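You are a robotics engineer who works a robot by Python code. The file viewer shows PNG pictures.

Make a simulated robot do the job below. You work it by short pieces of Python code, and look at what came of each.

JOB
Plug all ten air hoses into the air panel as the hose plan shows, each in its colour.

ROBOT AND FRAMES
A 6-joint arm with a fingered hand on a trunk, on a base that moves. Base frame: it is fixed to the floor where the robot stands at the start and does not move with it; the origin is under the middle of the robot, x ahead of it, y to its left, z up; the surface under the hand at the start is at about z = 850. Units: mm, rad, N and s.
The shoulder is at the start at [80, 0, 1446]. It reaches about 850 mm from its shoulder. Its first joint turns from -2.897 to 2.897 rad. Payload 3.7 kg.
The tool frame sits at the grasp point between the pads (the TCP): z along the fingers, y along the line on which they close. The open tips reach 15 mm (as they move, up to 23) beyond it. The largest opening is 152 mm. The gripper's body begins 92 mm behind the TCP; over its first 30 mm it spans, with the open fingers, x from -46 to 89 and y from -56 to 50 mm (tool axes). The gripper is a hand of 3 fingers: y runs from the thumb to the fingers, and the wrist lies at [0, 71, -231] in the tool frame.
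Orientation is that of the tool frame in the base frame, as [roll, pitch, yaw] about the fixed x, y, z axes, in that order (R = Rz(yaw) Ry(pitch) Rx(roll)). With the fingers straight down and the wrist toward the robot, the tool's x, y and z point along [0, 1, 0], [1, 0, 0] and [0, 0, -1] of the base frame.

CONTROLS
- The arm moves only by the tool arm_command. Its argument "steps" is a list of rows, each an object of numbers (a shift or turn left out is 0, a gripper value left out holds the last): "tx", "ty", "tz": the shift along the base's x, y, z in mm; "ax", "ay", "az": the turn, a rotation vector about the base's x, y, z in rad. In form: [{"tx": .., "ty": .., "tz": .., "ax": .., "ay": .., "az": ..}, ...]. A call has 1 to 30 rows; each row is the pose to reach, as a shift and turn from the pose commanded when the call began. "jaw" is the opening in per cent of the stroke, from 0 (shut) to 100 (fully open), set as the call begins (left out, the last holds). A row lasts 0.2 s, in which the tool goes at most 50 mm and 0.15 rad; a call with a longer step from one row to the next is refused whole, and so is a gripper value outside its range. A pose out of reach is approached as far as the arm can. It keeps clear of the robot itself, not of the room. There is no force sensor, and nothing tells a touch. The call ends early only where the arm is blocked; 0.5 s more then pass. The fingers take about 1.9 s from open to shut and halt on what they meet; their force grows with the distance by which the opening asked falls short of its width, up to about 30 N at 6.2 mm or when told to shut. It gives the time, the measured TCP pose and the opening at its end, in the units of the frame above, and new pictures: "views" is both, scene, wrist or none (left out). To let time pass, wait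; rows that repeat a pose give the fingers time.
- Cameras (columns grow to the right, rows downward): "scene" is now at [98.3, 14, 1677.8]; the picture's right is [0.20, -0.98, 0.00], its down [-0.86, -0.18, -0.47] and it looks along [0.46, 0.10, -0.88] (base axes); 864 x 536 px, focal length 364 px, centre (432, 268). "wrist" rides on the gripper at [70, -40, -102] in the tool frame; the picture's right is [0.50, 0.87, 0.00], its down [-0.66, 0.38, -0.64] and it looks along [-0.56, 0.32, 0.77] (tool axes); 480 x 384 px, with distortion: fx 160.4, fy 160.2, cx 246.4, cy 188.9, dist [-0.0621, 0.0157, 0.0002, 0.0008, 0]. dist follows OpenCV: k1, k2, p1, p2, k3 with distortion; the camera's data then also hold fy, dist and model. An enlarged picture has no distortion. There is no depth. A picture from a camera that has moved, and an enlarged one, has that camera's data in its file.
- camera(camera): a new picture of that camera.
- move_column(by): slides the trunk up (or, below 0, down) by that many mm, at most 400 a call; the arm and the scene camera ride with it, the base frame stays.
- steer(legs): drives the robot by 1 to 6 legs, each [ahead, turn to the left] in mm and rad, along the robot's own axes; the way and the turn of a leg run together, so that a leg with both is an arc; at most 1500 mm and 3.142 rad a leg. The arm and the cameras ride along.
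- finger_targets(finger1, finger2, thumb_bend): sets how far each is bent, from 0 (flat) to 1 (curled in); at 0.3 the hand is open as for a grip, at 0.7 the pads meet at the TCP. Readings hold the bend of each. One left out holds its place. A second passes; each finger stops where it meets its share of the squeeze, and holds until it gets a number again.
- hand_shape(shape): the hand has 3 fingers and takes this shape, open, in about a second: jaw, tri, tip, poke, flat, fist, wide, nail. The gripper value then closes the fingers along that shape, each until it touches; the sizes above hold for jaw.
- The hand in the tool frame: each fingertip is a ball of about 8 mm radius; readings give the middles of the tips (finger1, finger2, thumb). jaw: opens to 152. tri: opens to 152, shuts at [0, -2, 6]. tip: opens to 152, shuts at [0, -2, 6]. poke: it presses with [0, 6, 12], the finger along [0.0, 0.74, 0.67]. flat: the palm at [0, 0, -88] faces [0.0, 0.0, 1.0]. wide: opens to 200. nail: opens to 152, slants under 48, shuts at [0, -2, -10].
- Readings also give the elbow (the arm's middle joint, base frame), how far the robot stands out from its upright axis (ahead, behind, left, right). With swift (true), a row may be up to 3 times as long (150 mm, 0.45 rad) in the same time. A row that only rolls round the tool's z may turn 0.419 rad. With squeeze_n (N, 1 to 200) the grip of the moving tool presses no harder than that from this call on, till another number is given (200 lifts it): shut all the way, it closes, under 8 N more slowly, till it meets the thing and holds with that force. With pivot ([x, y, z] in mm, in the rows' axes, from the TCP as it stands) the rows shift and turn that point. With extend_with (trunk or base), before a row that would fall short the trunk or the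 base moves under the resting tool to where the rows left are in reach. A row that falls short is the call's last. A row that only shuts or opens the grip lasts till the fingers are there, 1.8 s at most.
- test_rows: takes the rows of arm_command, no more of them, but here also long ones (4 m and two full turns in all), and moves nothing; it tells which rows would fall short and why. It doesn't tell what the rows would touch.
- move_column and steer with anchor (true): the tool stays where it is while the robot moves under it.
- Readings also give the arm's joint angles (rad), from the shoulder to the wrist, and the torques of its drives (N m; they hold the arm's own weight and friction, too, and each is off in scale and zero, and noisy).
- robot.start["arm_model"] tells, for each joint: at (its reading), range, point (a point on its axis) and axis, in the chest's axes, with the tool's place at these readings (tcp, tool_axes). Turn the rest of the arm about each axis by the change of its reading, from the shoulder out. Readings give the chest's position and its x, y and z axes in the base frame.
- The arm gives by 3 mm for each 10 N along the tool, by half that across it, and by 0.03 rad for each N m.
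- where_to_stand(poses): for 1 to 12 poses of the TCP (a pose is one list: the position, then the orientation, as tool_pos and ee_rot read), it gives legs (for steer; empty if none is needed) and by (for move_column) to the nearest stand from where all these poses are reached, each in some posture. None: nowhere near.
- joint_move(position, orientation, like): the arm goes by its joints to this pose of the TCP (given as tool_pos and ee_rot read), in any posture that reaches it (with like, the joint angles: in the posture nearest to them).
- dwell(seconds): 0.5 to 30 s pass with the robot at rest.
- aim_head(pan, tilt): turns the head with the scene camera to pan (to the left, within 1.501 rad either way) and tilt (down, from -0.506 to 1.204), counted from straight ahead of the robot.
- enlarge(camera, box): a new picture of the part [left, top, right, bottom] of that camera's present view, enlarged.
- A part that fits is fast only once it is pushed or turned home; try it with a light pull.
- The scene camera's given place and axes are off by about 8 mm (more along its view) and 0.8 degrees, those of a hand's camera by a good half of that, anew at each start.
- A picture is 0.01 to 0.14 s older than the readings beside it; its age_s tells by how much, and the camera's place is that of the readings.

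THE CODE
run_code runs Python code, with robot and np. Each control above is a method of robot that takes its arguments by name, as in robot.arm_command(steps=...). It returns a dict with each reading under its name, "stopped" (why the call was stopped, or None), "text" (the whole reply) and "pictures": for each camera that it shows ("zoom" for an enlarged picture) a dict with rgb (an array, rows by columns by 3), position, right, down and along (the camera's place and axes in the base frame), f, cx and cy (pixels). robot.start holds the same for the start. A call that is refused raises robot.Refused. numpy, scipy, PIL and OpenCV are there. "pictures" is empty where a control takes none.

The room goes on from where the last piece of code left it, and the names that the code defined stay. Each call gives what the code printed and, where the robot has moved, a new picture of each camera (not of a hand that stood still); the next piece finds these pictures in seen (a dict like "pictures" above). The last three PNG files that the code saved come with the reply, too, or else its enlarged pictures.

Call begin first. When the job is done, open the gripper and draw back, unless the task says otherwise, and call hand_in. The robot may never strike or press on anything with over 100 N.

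Request:
begin()

```text
The code runs in /workdir/runs/start0.
time: 0.0
tool_pos: [538.0, -14.1, 923.4]
ee_rot: [-3.14, 0.0, 1.572]
opening: 152.1
shape: jaw
bend: [0.3, 0.3, 0.3]
fingertips: [[72.7, 41.9, 5.8], [-73.8, 41.3, 6.3], [-0.5, -84.6, 6.1]]
joint angles: [0.024, 0.876, 0.0, 0.435, -0.017, -2.011, -0.026]
joint torques: [-0.42, 14.85, -0.15, 5.16, -0.13, -0.88, -0.03]
elbow: [364.1, -6.4, 1253.5]
trunk travel left (down, up): [-806.0, 34.0]
robot x, y, heading: [1.5, 3.6, -0.006]
stands out: [660.0, 268.0, 304.0, 304.0]
chest position: [0.1, 0.6, 1445.7]
chest axes: [[1.0, 0.0, 0.0], [0.0, 1.0, 0.0], [0.0, 0.0, 1.0]]
head pan, tilt: [0.202, 1.077]
at 0 s; pictures: scene, wrist
```

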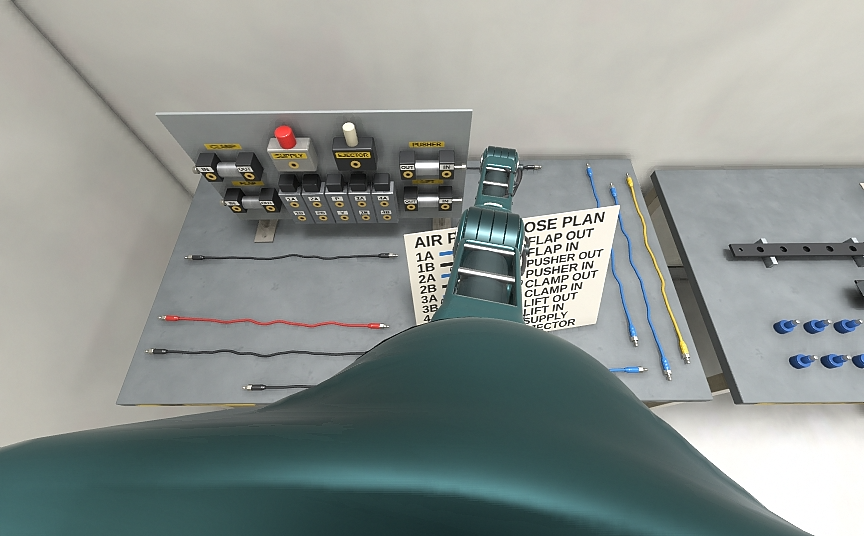

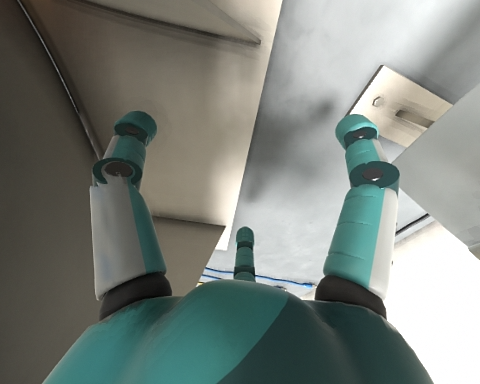

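```python
import json
for k,v in robot.start.items():
    if k not in('pictures',): print(k, v)
for k,p in robot.start['pictures'].items():
    print(k,{a:b for a,b in p.items() if a!='rgb'})
from PIL import Image
def save(p,name): Image.fromarray(p['rgb']).save(name)
r=robot.enlarge(camera='scene',box=[150,90,490,260]); print({a:b for a,b in r['pictures']['zoom'].items() if a!='rgb'}, r['pictures']['zoom']['rgb'].shape)
r=robot.enlarge(camera='scene',box=[390,190,640,345])
```

```text
stopped None
text time: 0.0
tool_pos: [538.0, -14.1, 923.4]
ee_rot: [-3.14, 0.0, 1.572]
opening: 152.1
shape: jaw
bend: [0.3, 0.3, 0.3]
fingertips: [[72.7, 41.9, 5.8], [-73.8, 41.3, 6.3], [-0.5, -84.6, 6.1]]
joint angles: [0.024, 0.876, 0.0, 0.435, -0.017, -2.011, -0.026]
joint torques: [-0.42, 14.85, -0.15, 5.16, -0.13, -0.88, -0.03]
elbow: [364.1, -6.4, 1253.5]
trunk travel left (down, up): [-806.0, 34.0]
robot x, y, heading: [1.5, 3.6, -0.006]
stands out: [660.0, 268.0, 304.0, 304.0]
chest position: [0.1, 0.6, 1445.7]
chest axes: [[1.0, 0.0, 0.0], [0.0, 1.0, 0.0], [0.0, 0.0, 1.0]]
head pan, tilt: [0.202, 1.077]
time 0.0
tool_pos [538.0, -14.1, 923.4]
ee_rot [-3.14, 0.0, 1.572]
opening 152.1
shape jaw
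bend [0.3, 0.3, 0.3]
fingertips [[72.7, 41.9, 5.8], [-73.8, 41.3, 6.3], [-0.5, -84.6, 6.1]]
joint angles [0.024, 0.876, 0.0, 0.435, -0.017, -2.011, -0.026]
joint torques [-0.42, 14.85, -0.15, 5.16, -0.13, -0.88, -0.03]
elbow [364.1, -6.4, 1253.5]
trunk travel left (down, up) [-806.0, 34.0]
robot x, y, heading [1.5, 3.6, -0.006]
stands out [660.0, 268.0, 304.0, 304.0]
chest position [0.1, 0.6, 1445.7]
chest axes [[1.0, 0.0, 0.0], [0.0, 1.0, 0.0], [0.0, 0.0, 1.0]]
head pan, tilt [0.202, 1.077]
arm_model {'at': [0.02513, 0.87685, 0.0, 0.43529, -0.0178, -2.0101, -0.0267], 'range': [[-2.86234, 2.86234], [-1.15192, 2.16421], [0.0, 0.0], [0.03491, 2.56563], [-2.86234, 2.86234], [-2.00713, 0.95993], [-3.00197, 3.00197]], 'point': [[79.9, 0.0, 98.3], [79.9, 0.0, 0.1], [158.6, -2.0, -65.4], [364.7, -7.1, -191.3], [436.6, -8.9, -246.6], [608.6, -13.3, -292.1], [563.6, -13.3, -345.7]], 'axis': [[0.0, 0.0, -1.0], [-0.0251, -0.9997, 0.0], [0.0, 0.0, 0.0], [-0.0251, -0.9997, 0.0], [0.9664, -0.0242, -0.2557], [-0.0205, -0.9996, 0.0172], [-0.6427, 0.0, -0.7661]], 'slides': [False, False, False, False, False, False, False], 'tcp': [537.9, -13.3, -522.7], 'tool_axes': [[0.0, 1.0, 0.0], [1.0, 0.0, 0.0001], [0.0001, 0.0, -1.0]]}
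scene {'position': array([  98.3,   14. , 1677.8]), 'right': array([ 0.2009, -0.9796,  0.    ]), 'down': array([-0.8627, -0.177 , -0.4737]), 'along': array([ 0.464 ,  0.0952, -0.8807]), 'f': 364.5, 'cx': 432.0, 'cy': 268.0, 'age_s': 0.069}
wrist {'position': array([ 497.3,   56.3, 1025.1]), 'right': array([ 8.660e-01,  5.001e-01, -3.000e-04]), 'down': array([ 0.3831, -0.6632,  0.6429]), 'along': array([ 0.3213, -0.5569, -0.7659]), 'f': 160.4, 'cx': 246.4, 'cy': 188.9, 'fy': 160.2, 'dist': array([-0.0621,  0.0157,  0.0002,  0.0008,  0.    ]), 'model': 'radial', 'age_s': 0.094}
{'position': array([  98.3,   14. , 1677.8]), 'right': array([ 0.2009, -0.9796,  0.    ]), 'down': array([-0.8627, -0.177 , -0.4737]), 'along': array([ 0.464 ,  0.0952, -0.8807]), 'f': 926.3, 'cx': 716.6, 'cy': 504.3, 'age_s': 0.069} (536, 864, 3)
at 0 s; pictures: 002_zoom.png, 003_zoom.png
```

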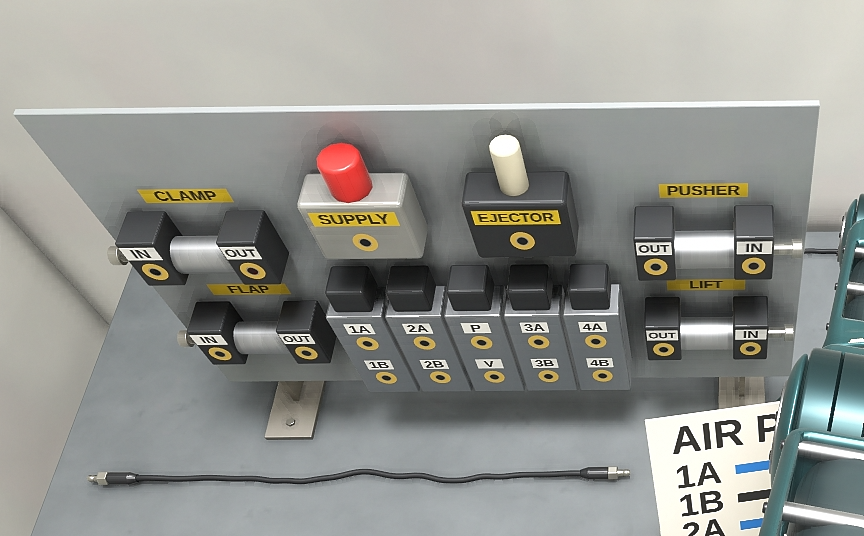

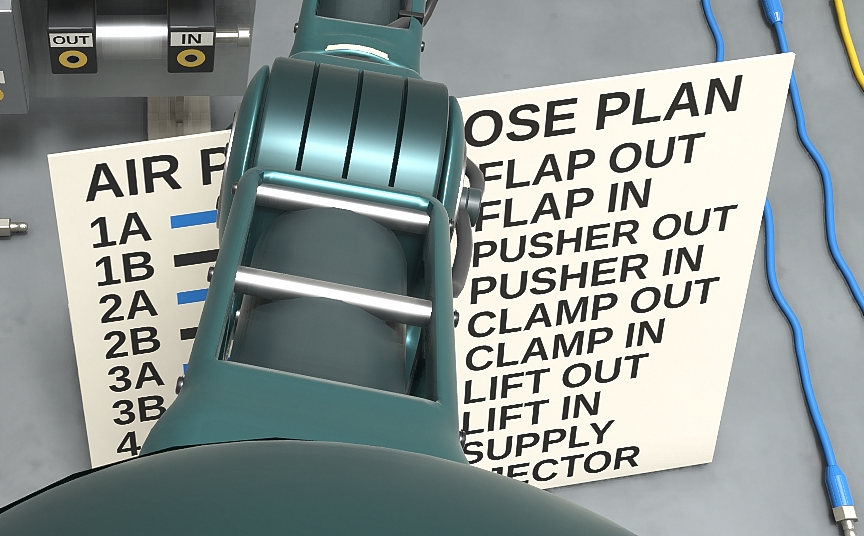

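```python
import cv2
from scipy.spatial.transform import Rotation as Rot
def ray(p,u,v):
    if 'dist' in p and p.get('dist') is not None and np.any(p['dist']):
        K=np.array([[p['f'],0,p['cx']],[0,p.get('fy',p['f']),p['cy']],[0,0,1.]])
        x,y=cv2.undistortPointsIter(np.array([[[u,v]]],float),K,np.array(p['dist'],float),None,None,(3,100,1e-9))[0,0]
    else:
        x=(u-p['cx'])/p['f']; y=(v-p['cy'])/p['f']
    d=np.array(p['along'])+x*np.array(p['right'])+y*np.array(p['down'])
    return np.array(p['position'],float),d/np.linalg.norm(d)
def onz(p,u,v,z=850):
    o,d=ray(p,u,v); return o+d*(z-o[2])/d[2]
def proj(p,X):
    X=np.array(X,float)-p['position']; c=np.array([X@p['right'],X@p['down'],X@p['along']])
    if 'dist' in p and p.get('dist') is not None and np.any(p['dist']):
        K=np.array([[p['f'],0,p['cx']],[0,p.get('fy',p['f']),p['cy']],[0,0,1.]])
        return cv2.projectPoints(c[None],np.zeros(3),np.zeros(3),K,np.array(p['dist'],float))[0].ravel()
    return np.array([p['cx']+p['f']*c[0]/c[2],p['cy']+p['f']*c[1]/c[2]])
def tri(obs):
    A=np.zeros((3,3));b=np.zeros(3);rs=[]
    for p,u,v in obs:
        o,d=ray(p,u,v);M=np.eye(3)-np.outer(d,d);A+=M;b+=M@o;rs.append((o,M))
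    X=np.linalg.solve(A,b)
    return X,[round(float(np.linalg.norm(M@(X-o))),1) for o,M in rs]
np.set_printoptions(precision=3,suppress=True,linewidth=150)
S0=robot.start['pictures']['scene'];W0=robot.start['pictures']['wrist']
for uv in [(117,404),(711,400),(630,157),(265,240),(190,257),(395,255)]: print(uv,onz(S0,*uv))
r=robot.enlarge(camera='wrist',box=[0,0,480,384]); save(r['pictures']['zoom'],'a.png')
r=robot.aim_head(pan=-0.8,tilt=0.9); save(r['pictures']['scene'],'b.png'); S1=r['pictures']['scene']
r=robot.aim_head(pan=0.9,tilt=0.9); save(r['pictures']['scene'],'c.png'); S2=r['pictures']['scene']
print(S1['position'],S2['position'])
```

```text
(117, 404) [ 73.639 699.546 850.   ]
(711, 400) [ 338.524 -551.413  850.   ]
(630, 157) [1037.831 -416.541  850.   ]
(265, 240) [527.956 560.707 850.   ]
(190, 257) [439.061 731.462 850.   ]
(395, 255) [552.902 206.575 850.   ]
[  87.4  -58.7 1691.4] [  81.1   64.4 1691.4]
at 4 s; pictures: scene, wrist, a.png, b.png, c.png
```

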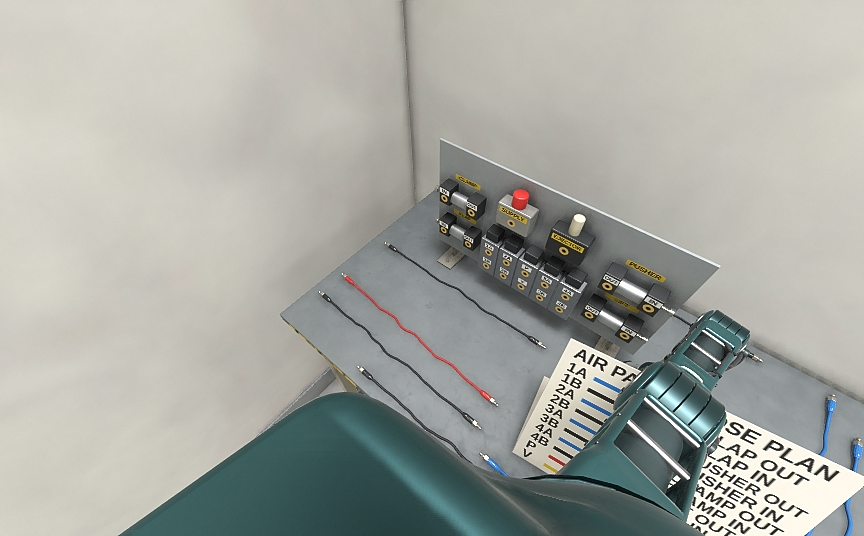

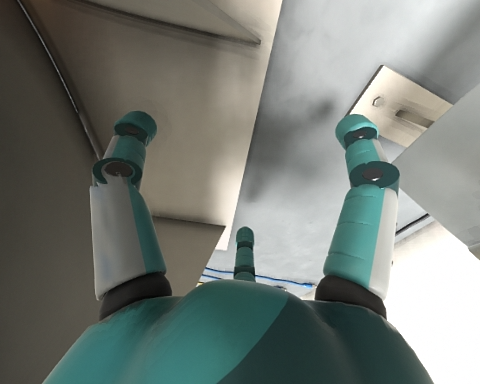

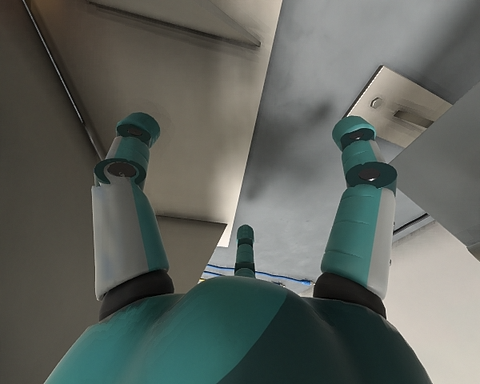

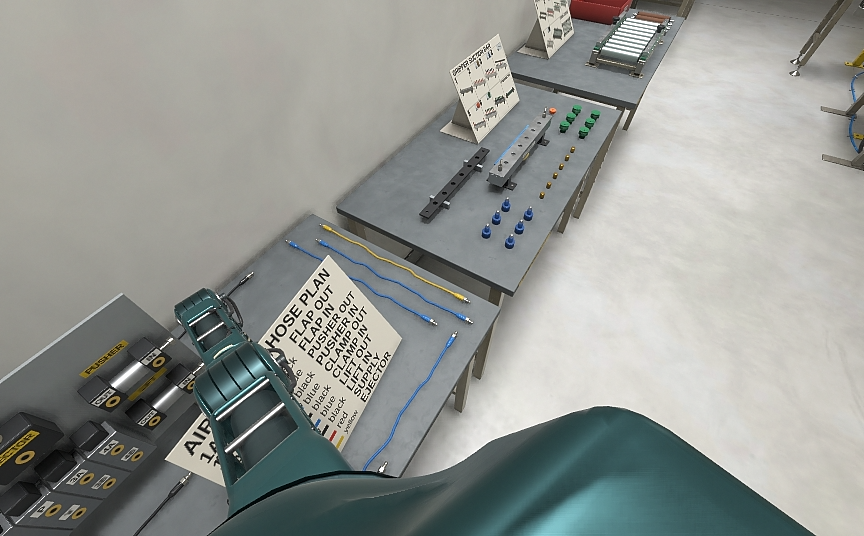

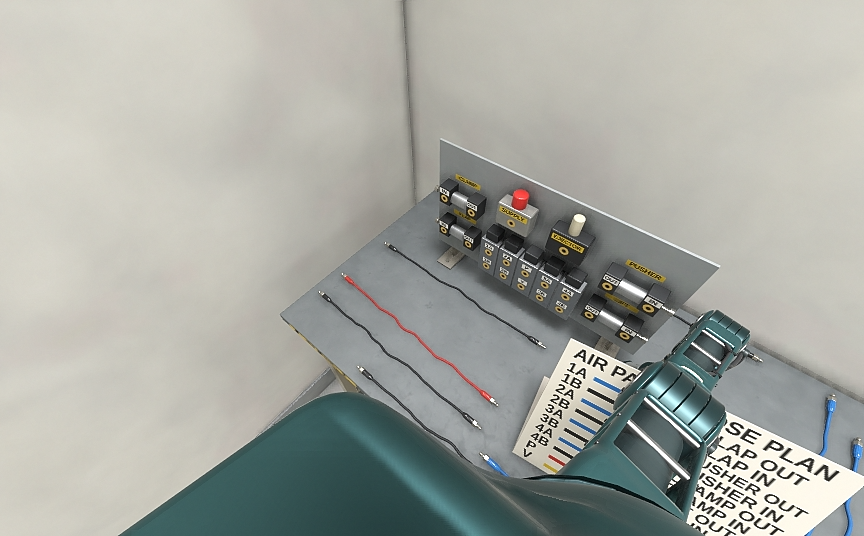

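```python
print('signTL',tri([(S0,405,234),(S2,571,338),(S1,165,459)]))
print('signTR',tri([(S0,619,205),(S1,329,255)]))
print('signBR',tri([(S0,597,325),(S1,403,338)]))
print('panelTR',tri([(S0,472,110),(S1,123,293),(S2,719,266)]))
print('panelTL',tri([(S0,156,113),(S2,440,139)]))
print('tableFR',tri([(S0,711,400),(S1,500,308)]))
print('tableFL',tri([(S0,117,404),(S2,280,315)]))
print('tableBR',tri([(S0,630,157),(S1,313,213)]))
print('supply',tri([(S0,294,165),(S2,511,222)]))
print('pusher in',tri([(S0,447,174),(S2,650,308),(S1,160,361)]))
r=robot.enlarge(camera='scene',box=[480,320,720,480])
r=robot.aim_head(pan=-0.8,tilt=0.9)
r=robot.enlarge(camera='scene',box=[200,240,460,480])
```

```text
signTL (array([ 495.944,  155.546, 1042.686]), [4.3, 9.9, 13.0])
signTR (array([ 676.009, -295.077, 1021.475]), [8.2, 8.2])
signBR (array([ 509.682, -361.37 ,  724.3  ]), [7.5, 7.5])
panelTR (array([ 746.021,   63.112, 1165.294]), [3.1, 12.1, 9.3])
panelTL (array([ 622.407,  716.022, 1158.157]), [3.5, 3.5])
tableFR (array([ 392.798, -695.812,  637.95 ]), [7.0, 7.0])
tableFL (array([ 73.3  , 838.384, 686.786]), [5.4, 5.4])
tableBR (array([1137.88 , -472.412,  744.821]), [14.0, 14.0])
supply (array([ 639.62 ,  454.669, 1046.499]), [5.8, 5.8])
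pusher in (array([ 681.907,   98.443, 1037.215]), [2.3, 11.9, 14.1])
at 6 s; pictures: scene, wrist, 008_zoom.png, 010_zoom.png
```

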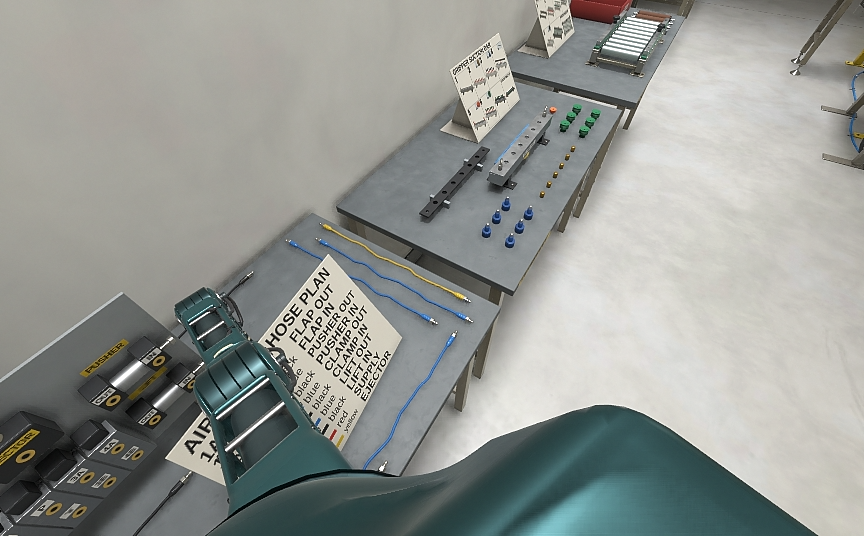

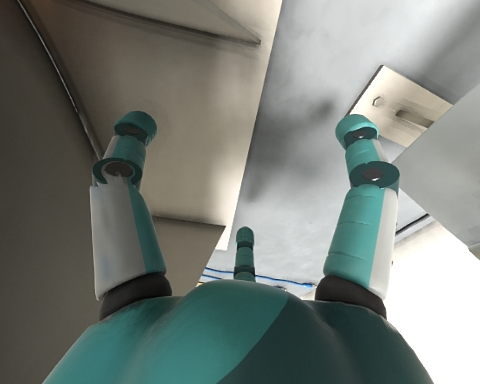

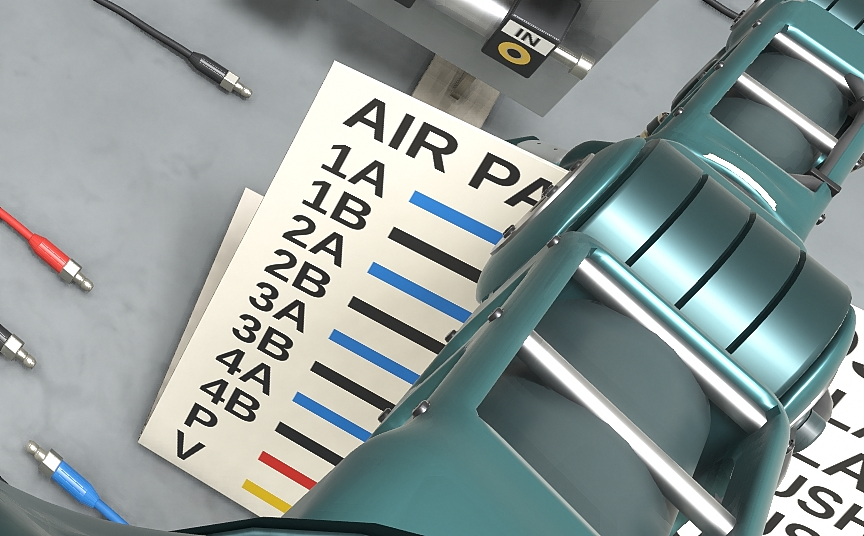

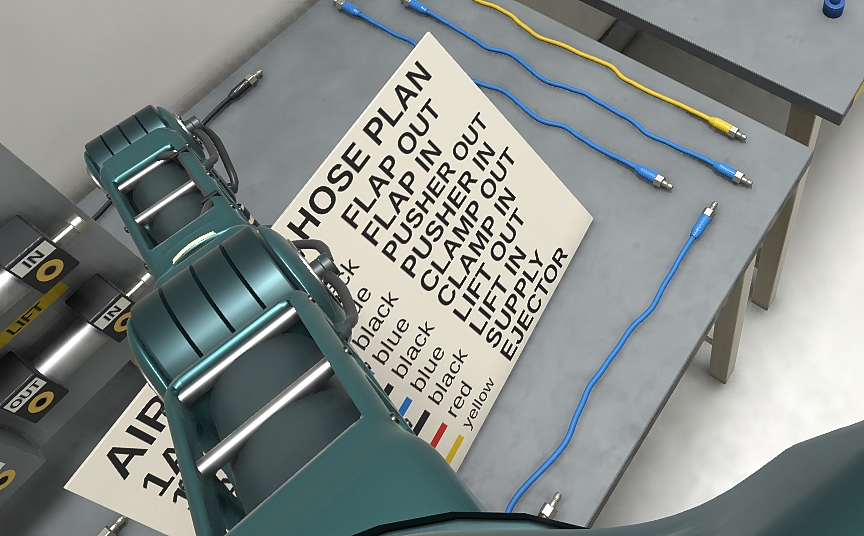

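```python
for uv in [(284,0),(260,42),(231,260),(225,225),(155,216),(20,0),(100,155),(383,66),(452,103),(376,101),(310,285),(210,270)]: print(uv,onz(W0,*uv))
print('S2 sign BL',onz(S2,513,453),'base corner',onz(S2,544,376))
print('S0 BR',onz(S0,597,325), onz(S1,403,338))
print('foot R',onz(S0,435,228),onz(S0,451,228), onz(S2,598,343))
for z in (1050,1100,1150,1200): print(z,onz(S0,405,234,z),onz(S2,571,338,z),onz(S0,619,205,z),onz(S1,329,255,z))
```

```text
(284, 0) [503.475 100.726 850.   ]
(260, 42) [501.07   71.949 850.   ]
(231, 260) [ 647.484 -275.415  850.   ]
(225, 225) [ 579.693 -162.173  850.   ]
(155, 216) [ 465.965 -201.278  850.   ]
(20, 0) [338.689   1.855 850.   ]
(100, 155) [ 382.82  -115.019  850.   ]
(383, 66) [604.637 115.136 850.   ]
(452, 103) [695.246 133.803 850.   ]
(376, 101) [625.805  94.578 850.   ]
(310, 285) [ 929.299 -305.323  850.   ]
(210, 270) [ 625.677 -352.771  850.   ]
S2 sign BL [321.605  93.893 850.   ] base corner [501.67  164.633 850.   ]
S0 BR [ 462.474 -311.926  850.   ] [ 447.784 -322.176  850.   ]
foot R [658.006 120.443 850.   ] [666.815  77.491 850.   ] [675.616 137.086 850.   ]
1050 [ 495.755  152.296 1050.   ] [ 502.069  159.033 1050.   ] [ 661.146 -282.107 1050.   ] [ 640.848 -285.1   1050.   ]
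1100 [ 464.1    141.282 1100.   ] [ 469.253  151.656 1100.   ] [ 616.319 -258.524 1100.   ] [ 597.704 -267.451 1100.   ]
1150 [ 432.446  130.268 1150.   ] [ 436.437  144.279 1150.   ] [ 571.492 -234.941 1150.   ] [ 554.56  -249.802 1150.   ]
1200 [ 400.791  119.253 1200.   ] [ 403.62   136.902 1200.   ] [ 526.665 -211.358 1200.   ] [ 511.417 -232.153 1200.   ]
at 6 s; pictures: none, as the robot has not moved
```

```python
AM=robot.start['arm_model']
JI=[0,1,3,4,5,6]
q0=np.array(AM['at']);PT=np.array(AM['point']);AX=np.array(AM['axis']);RG=np.array(AM['range'])
TCP0=np.array(AM['tcp']);TA0=np.array(AM['tool_axes']).T
def rotm(a,t):
    a=a/np.linalg.norm(a);K=np.array([[0,-a[2],a[1]],[a[2],0,-a[0]],[-a[1],a[0],0]])
    return np.eye(3)+np.sin(t)*K+(1-np.cos(t))*K@K
def fk(q,full=False):
    R=np.eye(3);t=np.zeros(3);pts=[];axs=[]
    for i in JI:
        pts.append(R@PT[i]+t);axs.append(R@AX[i])
        Ri=rotm(AX[i],q[i]-q0[i]);t=R@(PT[i]-Ri@PT[i])+t;R=R@Ri
    if full: return R@TCP0+t,R@TA0,np.array(pts),np.array(axs)
    return R@TCP0+t,R@TA0
ST=dict(robot.start)
def upd(r):
    global ST
    for k in r:
        if k not in('pictures','text'): ST[k]=r[k]
    return r
def curR(): return Rot.from_euler('xyz',ST['ee_rot']).as_matrix()
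def curP(): return np.array(ST['tool_pos'],float)
def show():
    print({k:ST[k] for k in ('time','tool_pos','ee_rot','opening','bend','joint angles','robot x, y, heading','chest position','stopped')})
print(fk(np.array(ST['joint angles'])))
print(TA0)
for rows in ([dict(tx=40,ty=-30,tz=30),dict(tx=80,ty=-60,tz=70),dict(tx=110,ty=-80,tz=150),dict(tx=110,ty=-80,tz=260)],
             [dict(tx=40,ty=-30,tz=30,ay=-0.1),dict(tx=90,ty=-60,tz=70,ay=-0.2),dict(tx=140,ty=-80,tz=150,ay=-0.4),dict(tx=160,ty=-80,tz=280,ay=-0.7)]):
    print(robot.test_rows(steps=rows)['text'])
```

```text
(array([ 537.171,  -12.637, -523.077]), array([[-0.   ,  1.   , -0.002],
       [ 1.   ,  0.   ,  0.   ],
       [ 0.   , -0.002, -1.   ]]))
[[ 0.  1.  0.]
 [ 1.  0.  0.]
 [ 0.  0. -1.]]
would fall short: row 1, 2, 3, 4 (row 1: the arm is stretched; short by 48.0 mm and 0.0 rad; no clear posture reaches the last pose from here; with extend_with the robot looks for a place from which the rows are in reach)
fingertips at the last pose, as now bent (base frame): [[690.0, -20.0, 1177.0], [690.0, -166.0, 1177.0], [564.0, -93.0, 1177.0]]
would fall short: row 2, 4 (row 2: the arm is stretched; short by 36.0 mm and 0.052 rad; no clear posture reaches the last pose from here; it does with the tool turned by [0.279, -0.367, 0.244] rad about the base axes; with extend_with the robot looks for a place from which the rows are in reach)
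fingertips at the last pose, as now bent (base frame): [[734.0, -20.0, 1225.0], [734.0, -166.0, 1225.0], [638.0, -93.0, 1144.0]]
at 6 s; pictures: scene, wrist
```

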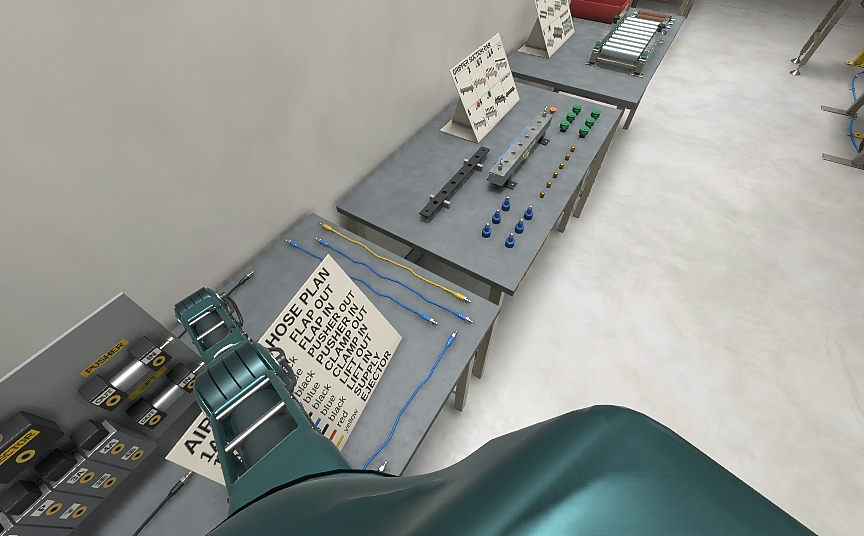

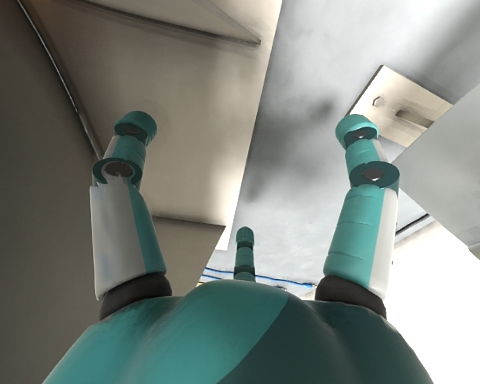

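```python
def chest():
    return np.array(ST['chest position'],float),np.array(ST['chest axes'],float).T
def fkw(q):
    c,C=chest();p,R=fk(q);return c+C@p,C@R
def row(dp,dR):
    v=Rot.from_matrix(dR).as_rotvec()
    return dict(tx=float(dp[0]),ty=float(dp[1]),tz=float(dp[2]),ax=float(v[0]),ay=float(v[1]),az=float(v[2]))
def jrows(qs):
    p0,R0=fkw(np.array(ST['joint angles']));out=[]
    for q in qs:
        p,R=fkw(q);out.append(row(p-p0,R@R0.T))
    return out
upd(robot.arm_command(steps=[{}]*6,jaw=25));show()
q=np.array(ST['joint angles']);qs=[]
for s in np.linspace(0,1,21)[1:]:
    qq=q.copy();qq[1]-=0.55*s;qq[0]+=0.22*max(0,s-0.1)/0.9;qq[5]+=0.25*s;qq[3]+=0.1*s;qs.append(qq)
print([fkw(x)[0].round() for x in qs[::4]])
rows=jrows(qs);print(robot.test_rows(steps=rows)['text'])
r=upd(robot.arm_command(steps=rows));show()
r=upd(robot.aim_head(pan=0.2,tilt=1.0))
```

```text
{'time': 9.3, 'tool_pos': [538.0, -14.0, 923.4], 'ee_rot': [-3.14, 0.0, 1.572], 'opening': 38.2, 'bend': [0.6, 0.6, 0.6], 'joint angles': [0.024, 0.876, 0.0, 0.435, -0.017, -2.011, -0.026], 'robot x, y, heading': [1.5, 3.6, -0.006], 'chest position': [0.1, 0.6, 1445.7], 'stopped': None}
[array([527., -12., 910.]), array([483., -26., 862.]), array([434., -40., 819.]), array([379., -49., 780.]), array([322., -52., 746.])]
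every row is in reach
fingertips at the last pose, as now bent (base frame): [[294.0, -31.0, 717.0], [284.0, -76.0, 716.0], [250.0, -45.0, 725.0]]
{'time': 11.7, 'tool_pos': [510.7, -18.3, 891.9], 'ee_rot': [-3.116, -0.003, 1.544], 'opening': 38.1, 'bend': [0.6, 0.6, 0.6], 'joint angles': [0.042, 0.787, 0.0, 0.497, -0.01, -2.007, -0.017], 'robot x, y, heading': [1.6, 3.6, -0.006], 'chest position': [-0.0, 0.6, 1445.6], 'stopped': 'stopped in row 6: the arm was blocked; the commanded pose is now the measured one'}
at 13 s; pictures: scene, wrist
```

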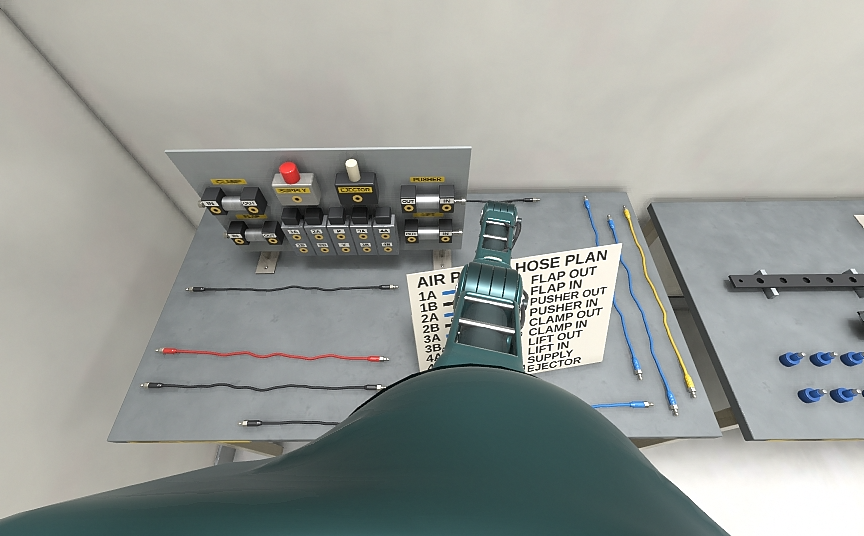

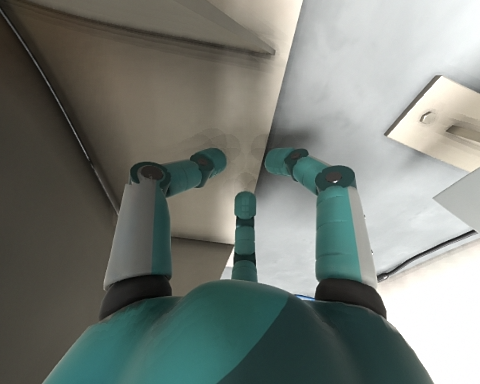

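```python
S3=seen['scene']
print(onz(S3,407,274,1100),onz(S3,622,243,1100),onz(S3,602,362), 'before',onz(S0,405,234,1100),onz(S0,619,205,1100),onz(S0,597,325))
q=np.array(ST['joint angles']);qs=[]
for s in np.linspace(0,1,23)[1:]:
    qq=q.copy();qq[1]+=0.64*s;qq[0]+=0.2*max(0,s-0.25)/0.75;qq[5]+=0.25*s;qs.append(qq)
P=np.array([fkw(x)[0] for x in qs]);print(P[::3].round())
rows=jrows(qs);print(robot.test_rows(steps=rows)['text'])
```

```text
[ 449.426  133.875 1100.   ] [ 605.847 -268.555 1100.   ] [ 453.605 -318.08   850.   ] before [ 464.1    141.282 1100.   ] [ 616.319 -258.524 1100.   ] [ 462.474 -311.926  850.   ]
[[ 529.  -19.  905.]
 [ 583.  -21.  945.]
 [ 632.  -34.  990.]
 [ 676.  -58. 1041.]
 [ 714.  -85. 1096.]
 [ 746. -114. 1156.]
 [ 771. -144. 1219.]
 [ 789. -175. 1286.]]
every row is in reach
fingertips at the last pose, as now bent (base frame): [[808.0, -156.0, 1292.0], [797.0, -201.0, 1293.0], [777.0, -173.0, 1261.0]]
at 13 s; pictures: scene, wrist
```

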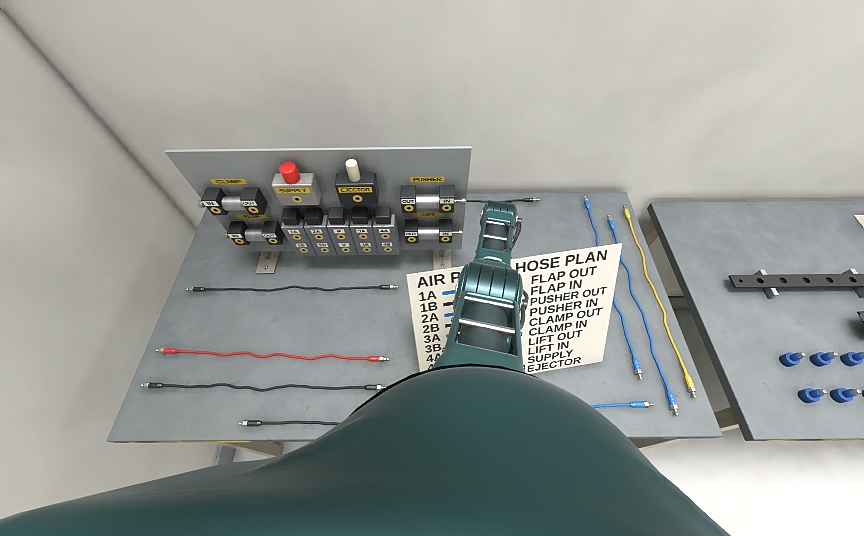

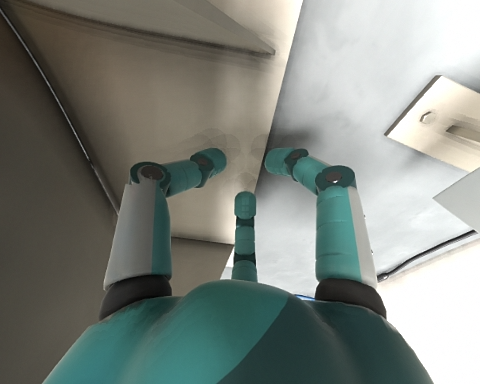

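```python
r=upd(robot.arm_command(steps=rows[:8],views='both'));show();save(r['pictures']['wrist'],'a.png')
if not r['stopped']:
    r=upd(robot.arm_command(steps=jrows(qs[8:])));show()
```

```text
{'time': 15.3, 'tool_pos': [645.9, -42.2, 1008.0], 'ee_rot': [2.844, 0.002, 1.516], 'opening': 38.1, 'bend': [0.6, 0.6, 0.6], 'joint angles': [0.072, 1.012, 0.0, 0.518, -0.009, -1.932, -0.017], 'robot x, y, heading': [1.5, 3.6, -0.006], 'chest position': [0.1, 0.2, 1445.9], 'stopped': None}
{'time': 18.7, 'tool_pos': [790.5, -176.6, 1283.2], 'ee_rot': [2.273, 0.015, 1.342], 'opening': 38.1, 'bend': [0.6, 0.6, 0.6], 'joint angles': [0.241, 1.436, 0.0, 0.466, -0.014, -1.733, -0.017], 'robot x, y, heading': [1.5, 3.6, -0.006], 'chest position': [0.2, 0.7, 1445.9], 'stopped': None}
at 19 s; pictures: scene, wrist, a.png
```

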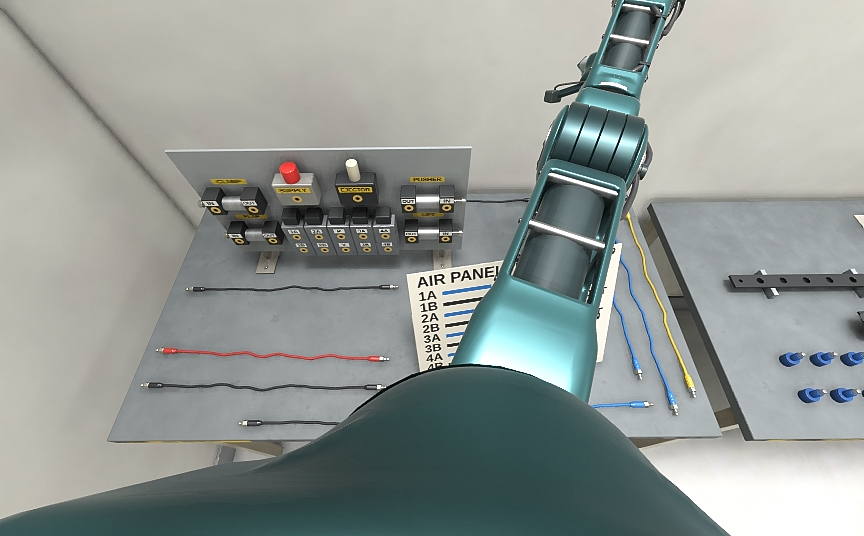

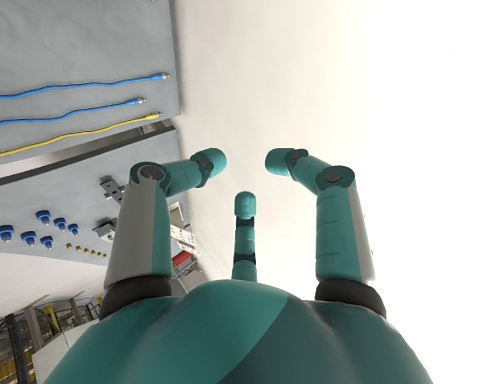

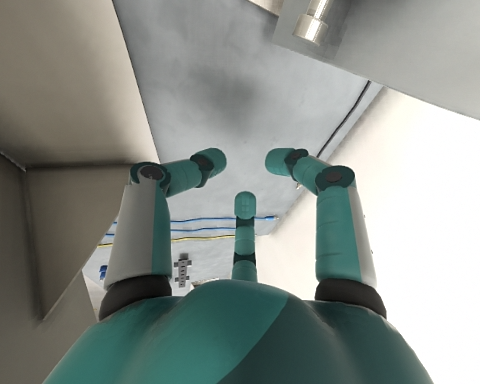

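```python
def jpath(qt,step=0.07):
    q=np.array(ST['joint angles']);qt=np.array(qt,float)
    n=max(2,int(np.ceil(np.abs(qt-q).max()/step)))
    while True:
        qs=[q+(qt-q)*s for s in np.linspace(0,1,n+1)]
        F=[fkw(x) for x in qs]
        if max(np.linalg.norm(a[0]-b[0]) for a,b in zip(F,F[1:]))<42 and max(Rot.from_matrix(a[1]@b[1].T).magnitude() for a,b in zip(F,F[1:]))<0.12: return qs[1:]
        n+=1
def jrun(qs,zmin=None,**kw):
    if zmin is not None:
        assert min(fkw(x)[0][2] for x in qs)>zmin, 'too low'
    for i in range(0,len(qs),28):
        r=upd(robot.arm_command(steps=jrows(qs[i:i+28]),**kw))
        if r['stopped']: print('STOP',r['stopped']);break
    return r
qt=np.array(ST['joint angles']);qt[0]=1.2;qt[1]=1.3;qt[3]=0.9
jrun(jpath(qt),zmin=1250);show()
r=upd(robot.aim_head(pan=0.2,tilt=1.077));S4=r['pictures']['scene']
r=robot.enlarge(camera='scene',box=[390,190,640,345])
r=robot.enlarge(camera='scene',box=[120,230,440,430])
r=robot.enlarge(camera='scene',box=[420,130,740,430])
```

```text
{'time': 22.9, 'tool_pos': [352.9, -702.0, 1359.5], 'ee_rot': [1.971, 0.018, 0.375], 'opening': 38.1, 'bend': [0.6, 0.6, 0.6], 'joint angles': [1.197, 1.292, 0.0, 0.925, -0.016, -1.745, -0.012], 'robot x, y, heading': [1.5, 3.6, -0.006], 'chest position': [0.1, 0.3, 1445.9], 'stopped': None}
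at 24 s; pictures: scene, wrist, 027_zoom.png, 028_zoom.png, 029_zoom.png
```

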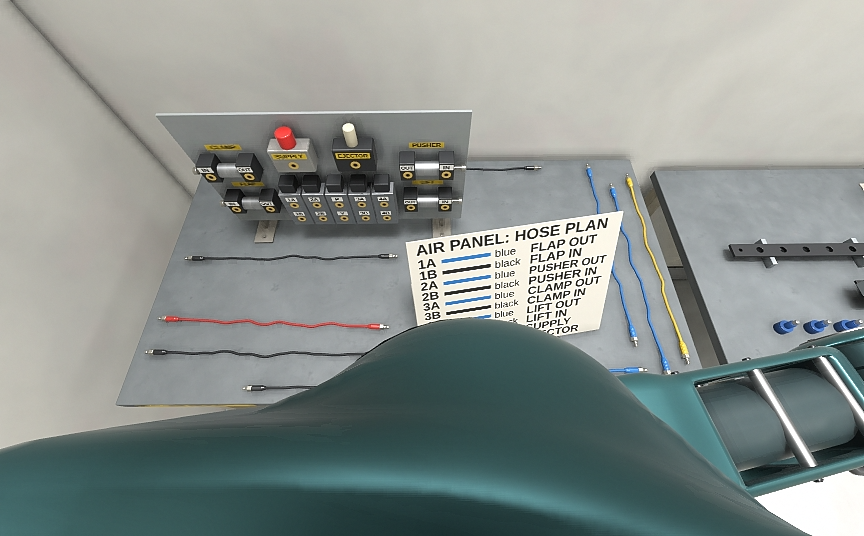

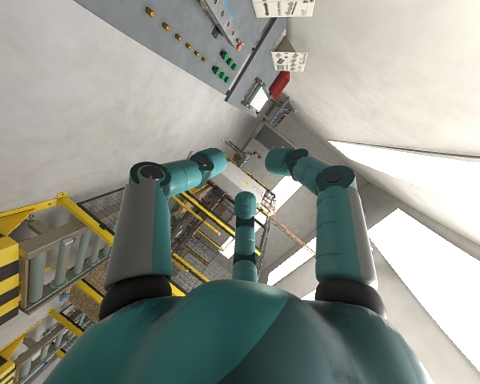

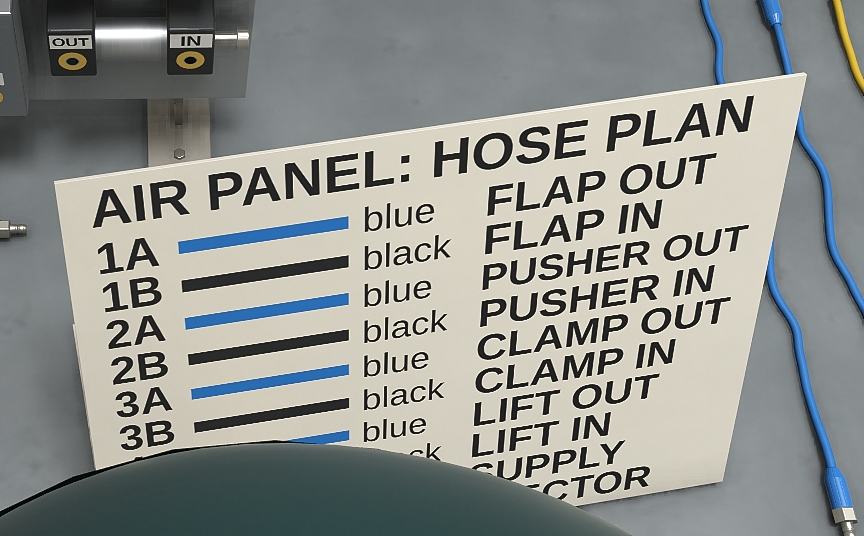

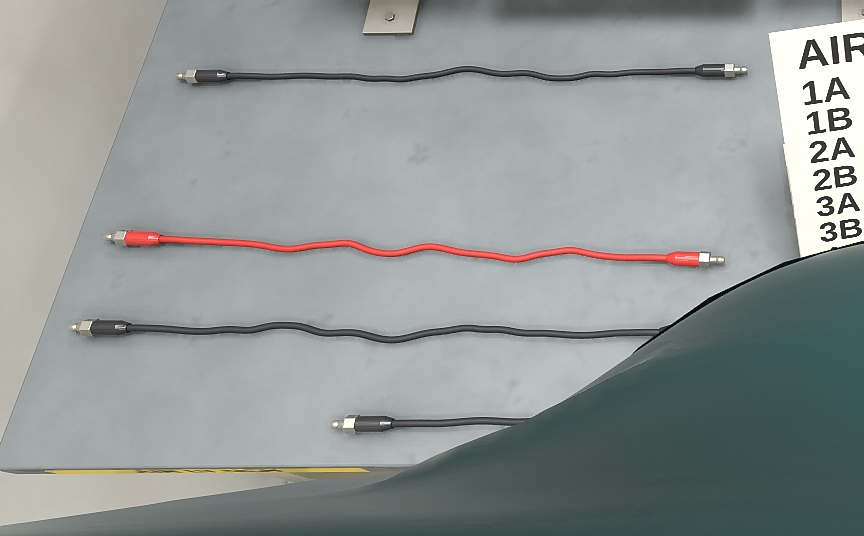

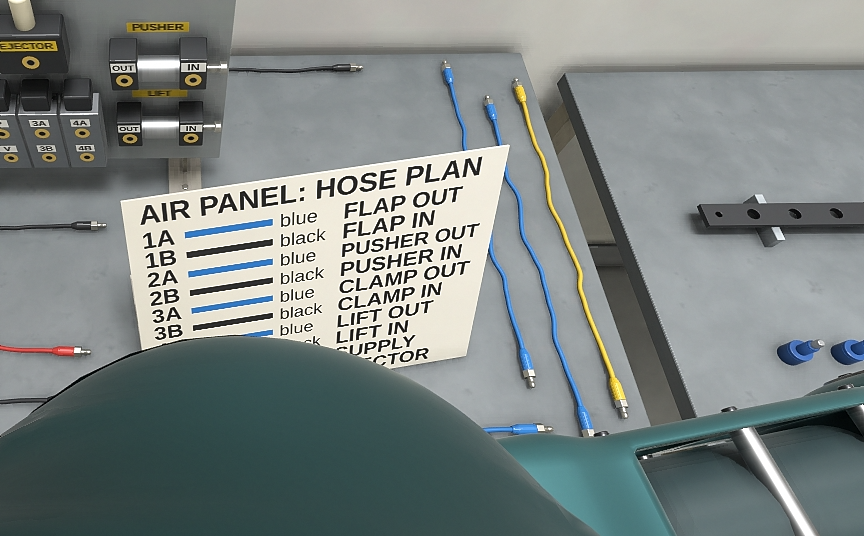

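```python
r=upd(robot.steer(legs=[[-350,0]]));show()
r=upd(robot.aim_head(pan=0.2,tilt=0.85));S5=r['pictures']['scene'];print(S5['position'])
r=robot.enlarge(camera='scene',box=[400,230,620,380])
r=upd(robot.aim_head(pan=1.2,tilt=0.85));save(r['pictures']['scene'],'a.png');S6=r['pictures']['scene']
r=upd(robot.aim_head(pan=0.2,tilt=0.85))
r=robot.enlarge(camera='scene',box=[400,230,620,380]);save(r['pictures']['zoom'],'b.png')
```

```text
{'time': 26.3, 'tool_pos': [3.6, -706.2, 1358.5], 'ee_rot': [1.973, 0.02, 0.36], 'opening': 38.1, 'bend': [0.6, 0.6, 0.6], 'joint angles': [1.197, 1.292, 0.0, 0.925, -0.016, -1.745, -0.012], 'robot x, y, heading': [-338.7, 4.9, -0.019], 'chest position': [-336.3, 2.6, 1445.9], 'stopped': None}
[-225.4   17.7 1695.6]
at 31 s; pictures: scene, wrist, a.png, b.png
```

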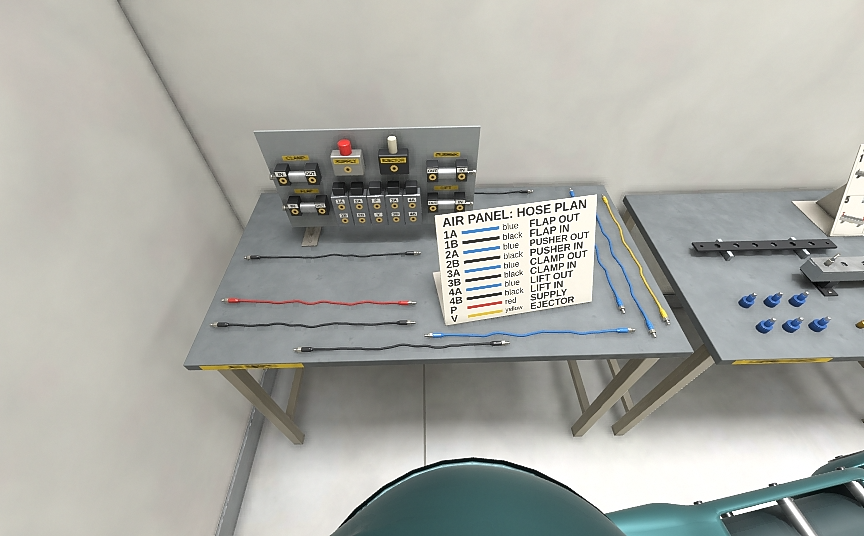

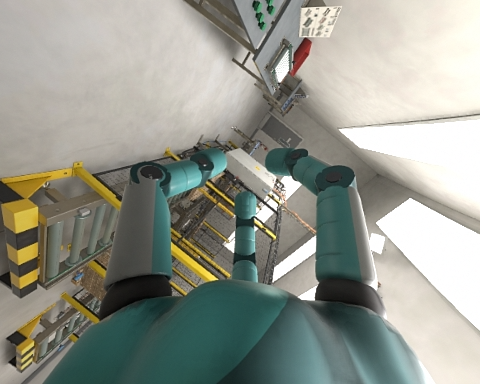

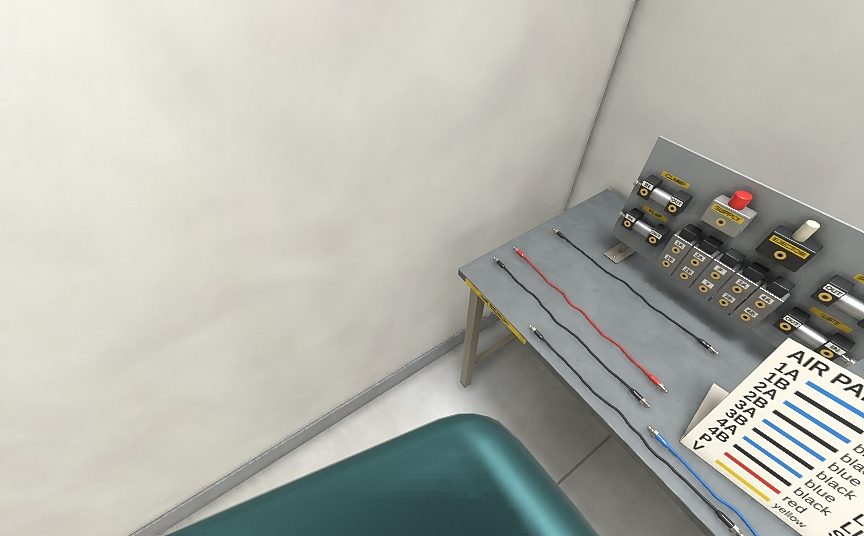

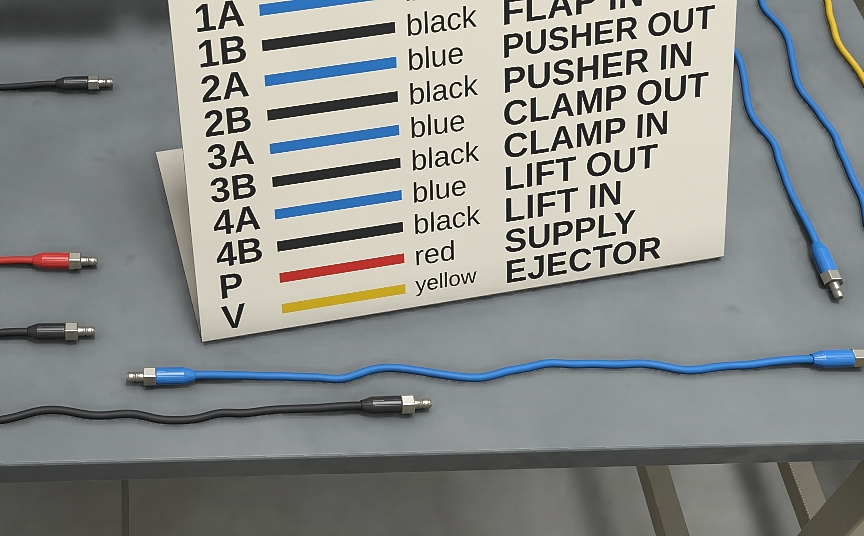

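```python
for n,a,b in [('FL',(117,404),(185,364)),('BR',(630,157),(605,182)),('pTL',(156,113),(254,130)),('pTR',(472,110),(481,125)),('sTL',(406,241),(434,216)),('sTR',(623,211),(596,194)),('sBR',(600,329),(592,301)),('supply',(294,165),(347,169)),('pushIN',(447,174),(461,176)),('pushOUT',(408,174),(432,177)),('blk',(190,258),(247,258)),('red',(385,326),(413,303)),('back',(540,167),(532,191)),('yel',(628,176),(604,196))]:
    X,e=tri([(S4,*a),(S5,*b)]);th=0.203
    print(n,X.round(),e,'uw',round(X[0]*np.cos(th)+X[1]*np.sin(th)),round(-X[0]*np.sin(th)+X[1]*np.cos(th)))
def uw(X,th=0.203): return np.array([X[0]*np.cos(th)+X[1]*np.sin(th),-X[0]*np.sin(th)+X[1]*np.cos(th),X[2]])
for n,uv,z in [('legFL',(298,444),0),('legFR',(577,435),0),('wall',(215,535),0),('wall',(255,430),0),('FR',(692,351),850),('FL',(185,364),850),('BL',(262,192),850),('BR',(605,182),850)]:
    print(n,uw(onz(S5,*uv,z)).round())
print(uw(onz(S6,170,535,0)),uw(onz(S6,440,365,0)))
```

```text
FL [ 75. 701. 851.] [1.6, 1.6] uw 215 671
BR [ 982. -394.  903.] [3.7, 3.7] uw 882 -584
pTL [ 550.  620. 1230.] [2.2, 2.2] uw 663 497
pTR [ 645.   55. 1250.] [1.1, 1.1] uw 643 -76
sTL [ 443.  135. 1113.] [2.4, 2.4] uw 461 43
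sTR [ 571. -248. 1137.] [0.5, 0.5] uw 510 -358
sBR [ 444. -309.  875.] [0.2, 0.2] uw 373 -392
supply [ 560.  393. 1136.] [3.3, 3.3] uw 627 272
pushIN [ 614.   91. 1117.] [3.2, 3.2] uw 620 -34
pushOUT [ 605.  170. 1110.] [2.5, 2.5] uw 626 45
blk [441. 738. 845.] [2.4, 2.4] uw 580 634
red [357. 180. 860.] [0.8, 0.8] uw 386 104
back [ 910. -141.  882.] [0.3, 0.3] uw 863 -322
yel [ 928. -394.  881.] [1.7, 1.7] uw 829 -573
legFL [264. 637.   0.]
legFR [ 278. -586.    0.]
wall [-52. 878.   0.]
wall [326. 841.   0.]
FR [ 228. -614.  850.]
FL [216. 674. 850.]
BL [919. 684. 850.]
BR [ 957. -632.  850.]
[-990.39   811.353   -0.   ] [247.814 811.29    0.   ]
at 31 s; pictures: none, as the robot has not moved
```

```python
import time
LO=RG[:,0].copy();HI=RG[:,1].copy()
def ikc(p,R,q,it=60):
    q=np.array(q,float).copy()
    for _ in range(it):
        P,Q,pts,axs=fk(q,True)
        e=np.r_[p-P,250*Rot.from_matrix(R@Q.T).as_rotvec()]
        n=np.linalg.norm(e)
        if n<0.05: break
        J=np.vstack([np.cross(axs,P-pts).T,250*axs.T])
        d=J.T@np.linalg.solve(J@J.T+(25+0.5*n)*np.eye(6),e)
        m=np.abs(d).max()
        if m>0.4: d*=0.4/m
        q[JI]+=d;q=np.clip(q,LO,HI)
    return q,n
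FT={}
for b in [0.0,0.15,0.3,0.4,0.5,0.55,0.6,0.65,0.7,0.75,0.8,0.9,1.0]:
    r=upd(robot.finger_targets(finger1=0.3,finger2=b,thumb_bend=0.3));FT[b]=r['fingertips'][1];print(b,r['bend'],r['fingertips'][1],r['time'])
r=robot.camera(camera='wrist');save(r['pictures']['wrist'],'a.png')
for b in [0.55,0.6,0.65]:
    r=upd(robot.finger_targets(finger1=b,thumb_bend=b));print(b,r['bend'],r['fingertips'],r['opening'])
```

```text
0.0 [0.33, 0.21, 0.34] [-81.7, 48.2, -1.0] 32.1
0.15 [0.3, 0.15, 0.2] [-88.2, 51.2, -3.2] 33.0
0.3 [0.3, 0.3, 0.28] [-73.1, 41.4, 5.4] 33.9
0.4 [0.3, 0.4, 0.31] [-57.4, 32.6, 5.8] 35.1
0.5 [0.3, 0.5, 0.31] [-39.9, 23.2, 6.6] 36.1
0.55 [0.3, 0.55, 0.32] [-31.4, 19.2, 6.2] 36.9
0.6 [0.3, 0.6, 0.31] [-24.2, 13.8, 5.9] 38.2
0.65 [0.3, 0.65, 0.31] [-15.7, 8.7, 6.1] 39.1
0.7 [0.3, 0.7, 0.32] [-7.5, 3.9, 6.2] 40.0
0.75 [0.3, 0.75, 0.32] [0.0, 1.1, -0.7] 40.8
0.8 [0.3, 0.8, 0.32] [7.0, -3.8, -8.9] 41.7
0.9 [0.3, 0.9, 0.31] [16.0, -9.5, -27.3] 42.7
1.0 [0.3, 1.0, 0.3] [18.1, -10.6, -46.2] 43.9
0.55 [0.54, 1.0, 0.34] [[33.2, 19.6, 6.8], [18.1, -10.6, -46.2], [0.0, -44.7, 9.0]] 57.2
0.6 [0.6, 1.0, 0.61] [[24.5, 14.1, 6.5], [18.1, -10.6, -46.2], [0.1, -19.7, 1.0]] 27.2
0.65 [0.65, 1.0, 0.66] [[15.5, 9.3, 6.5], [18.1, -10.6, -46.2], [-0.6, -10.8, 1.7]] 11.0
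at 47 s; pictures: scene, wrist, a.png
```

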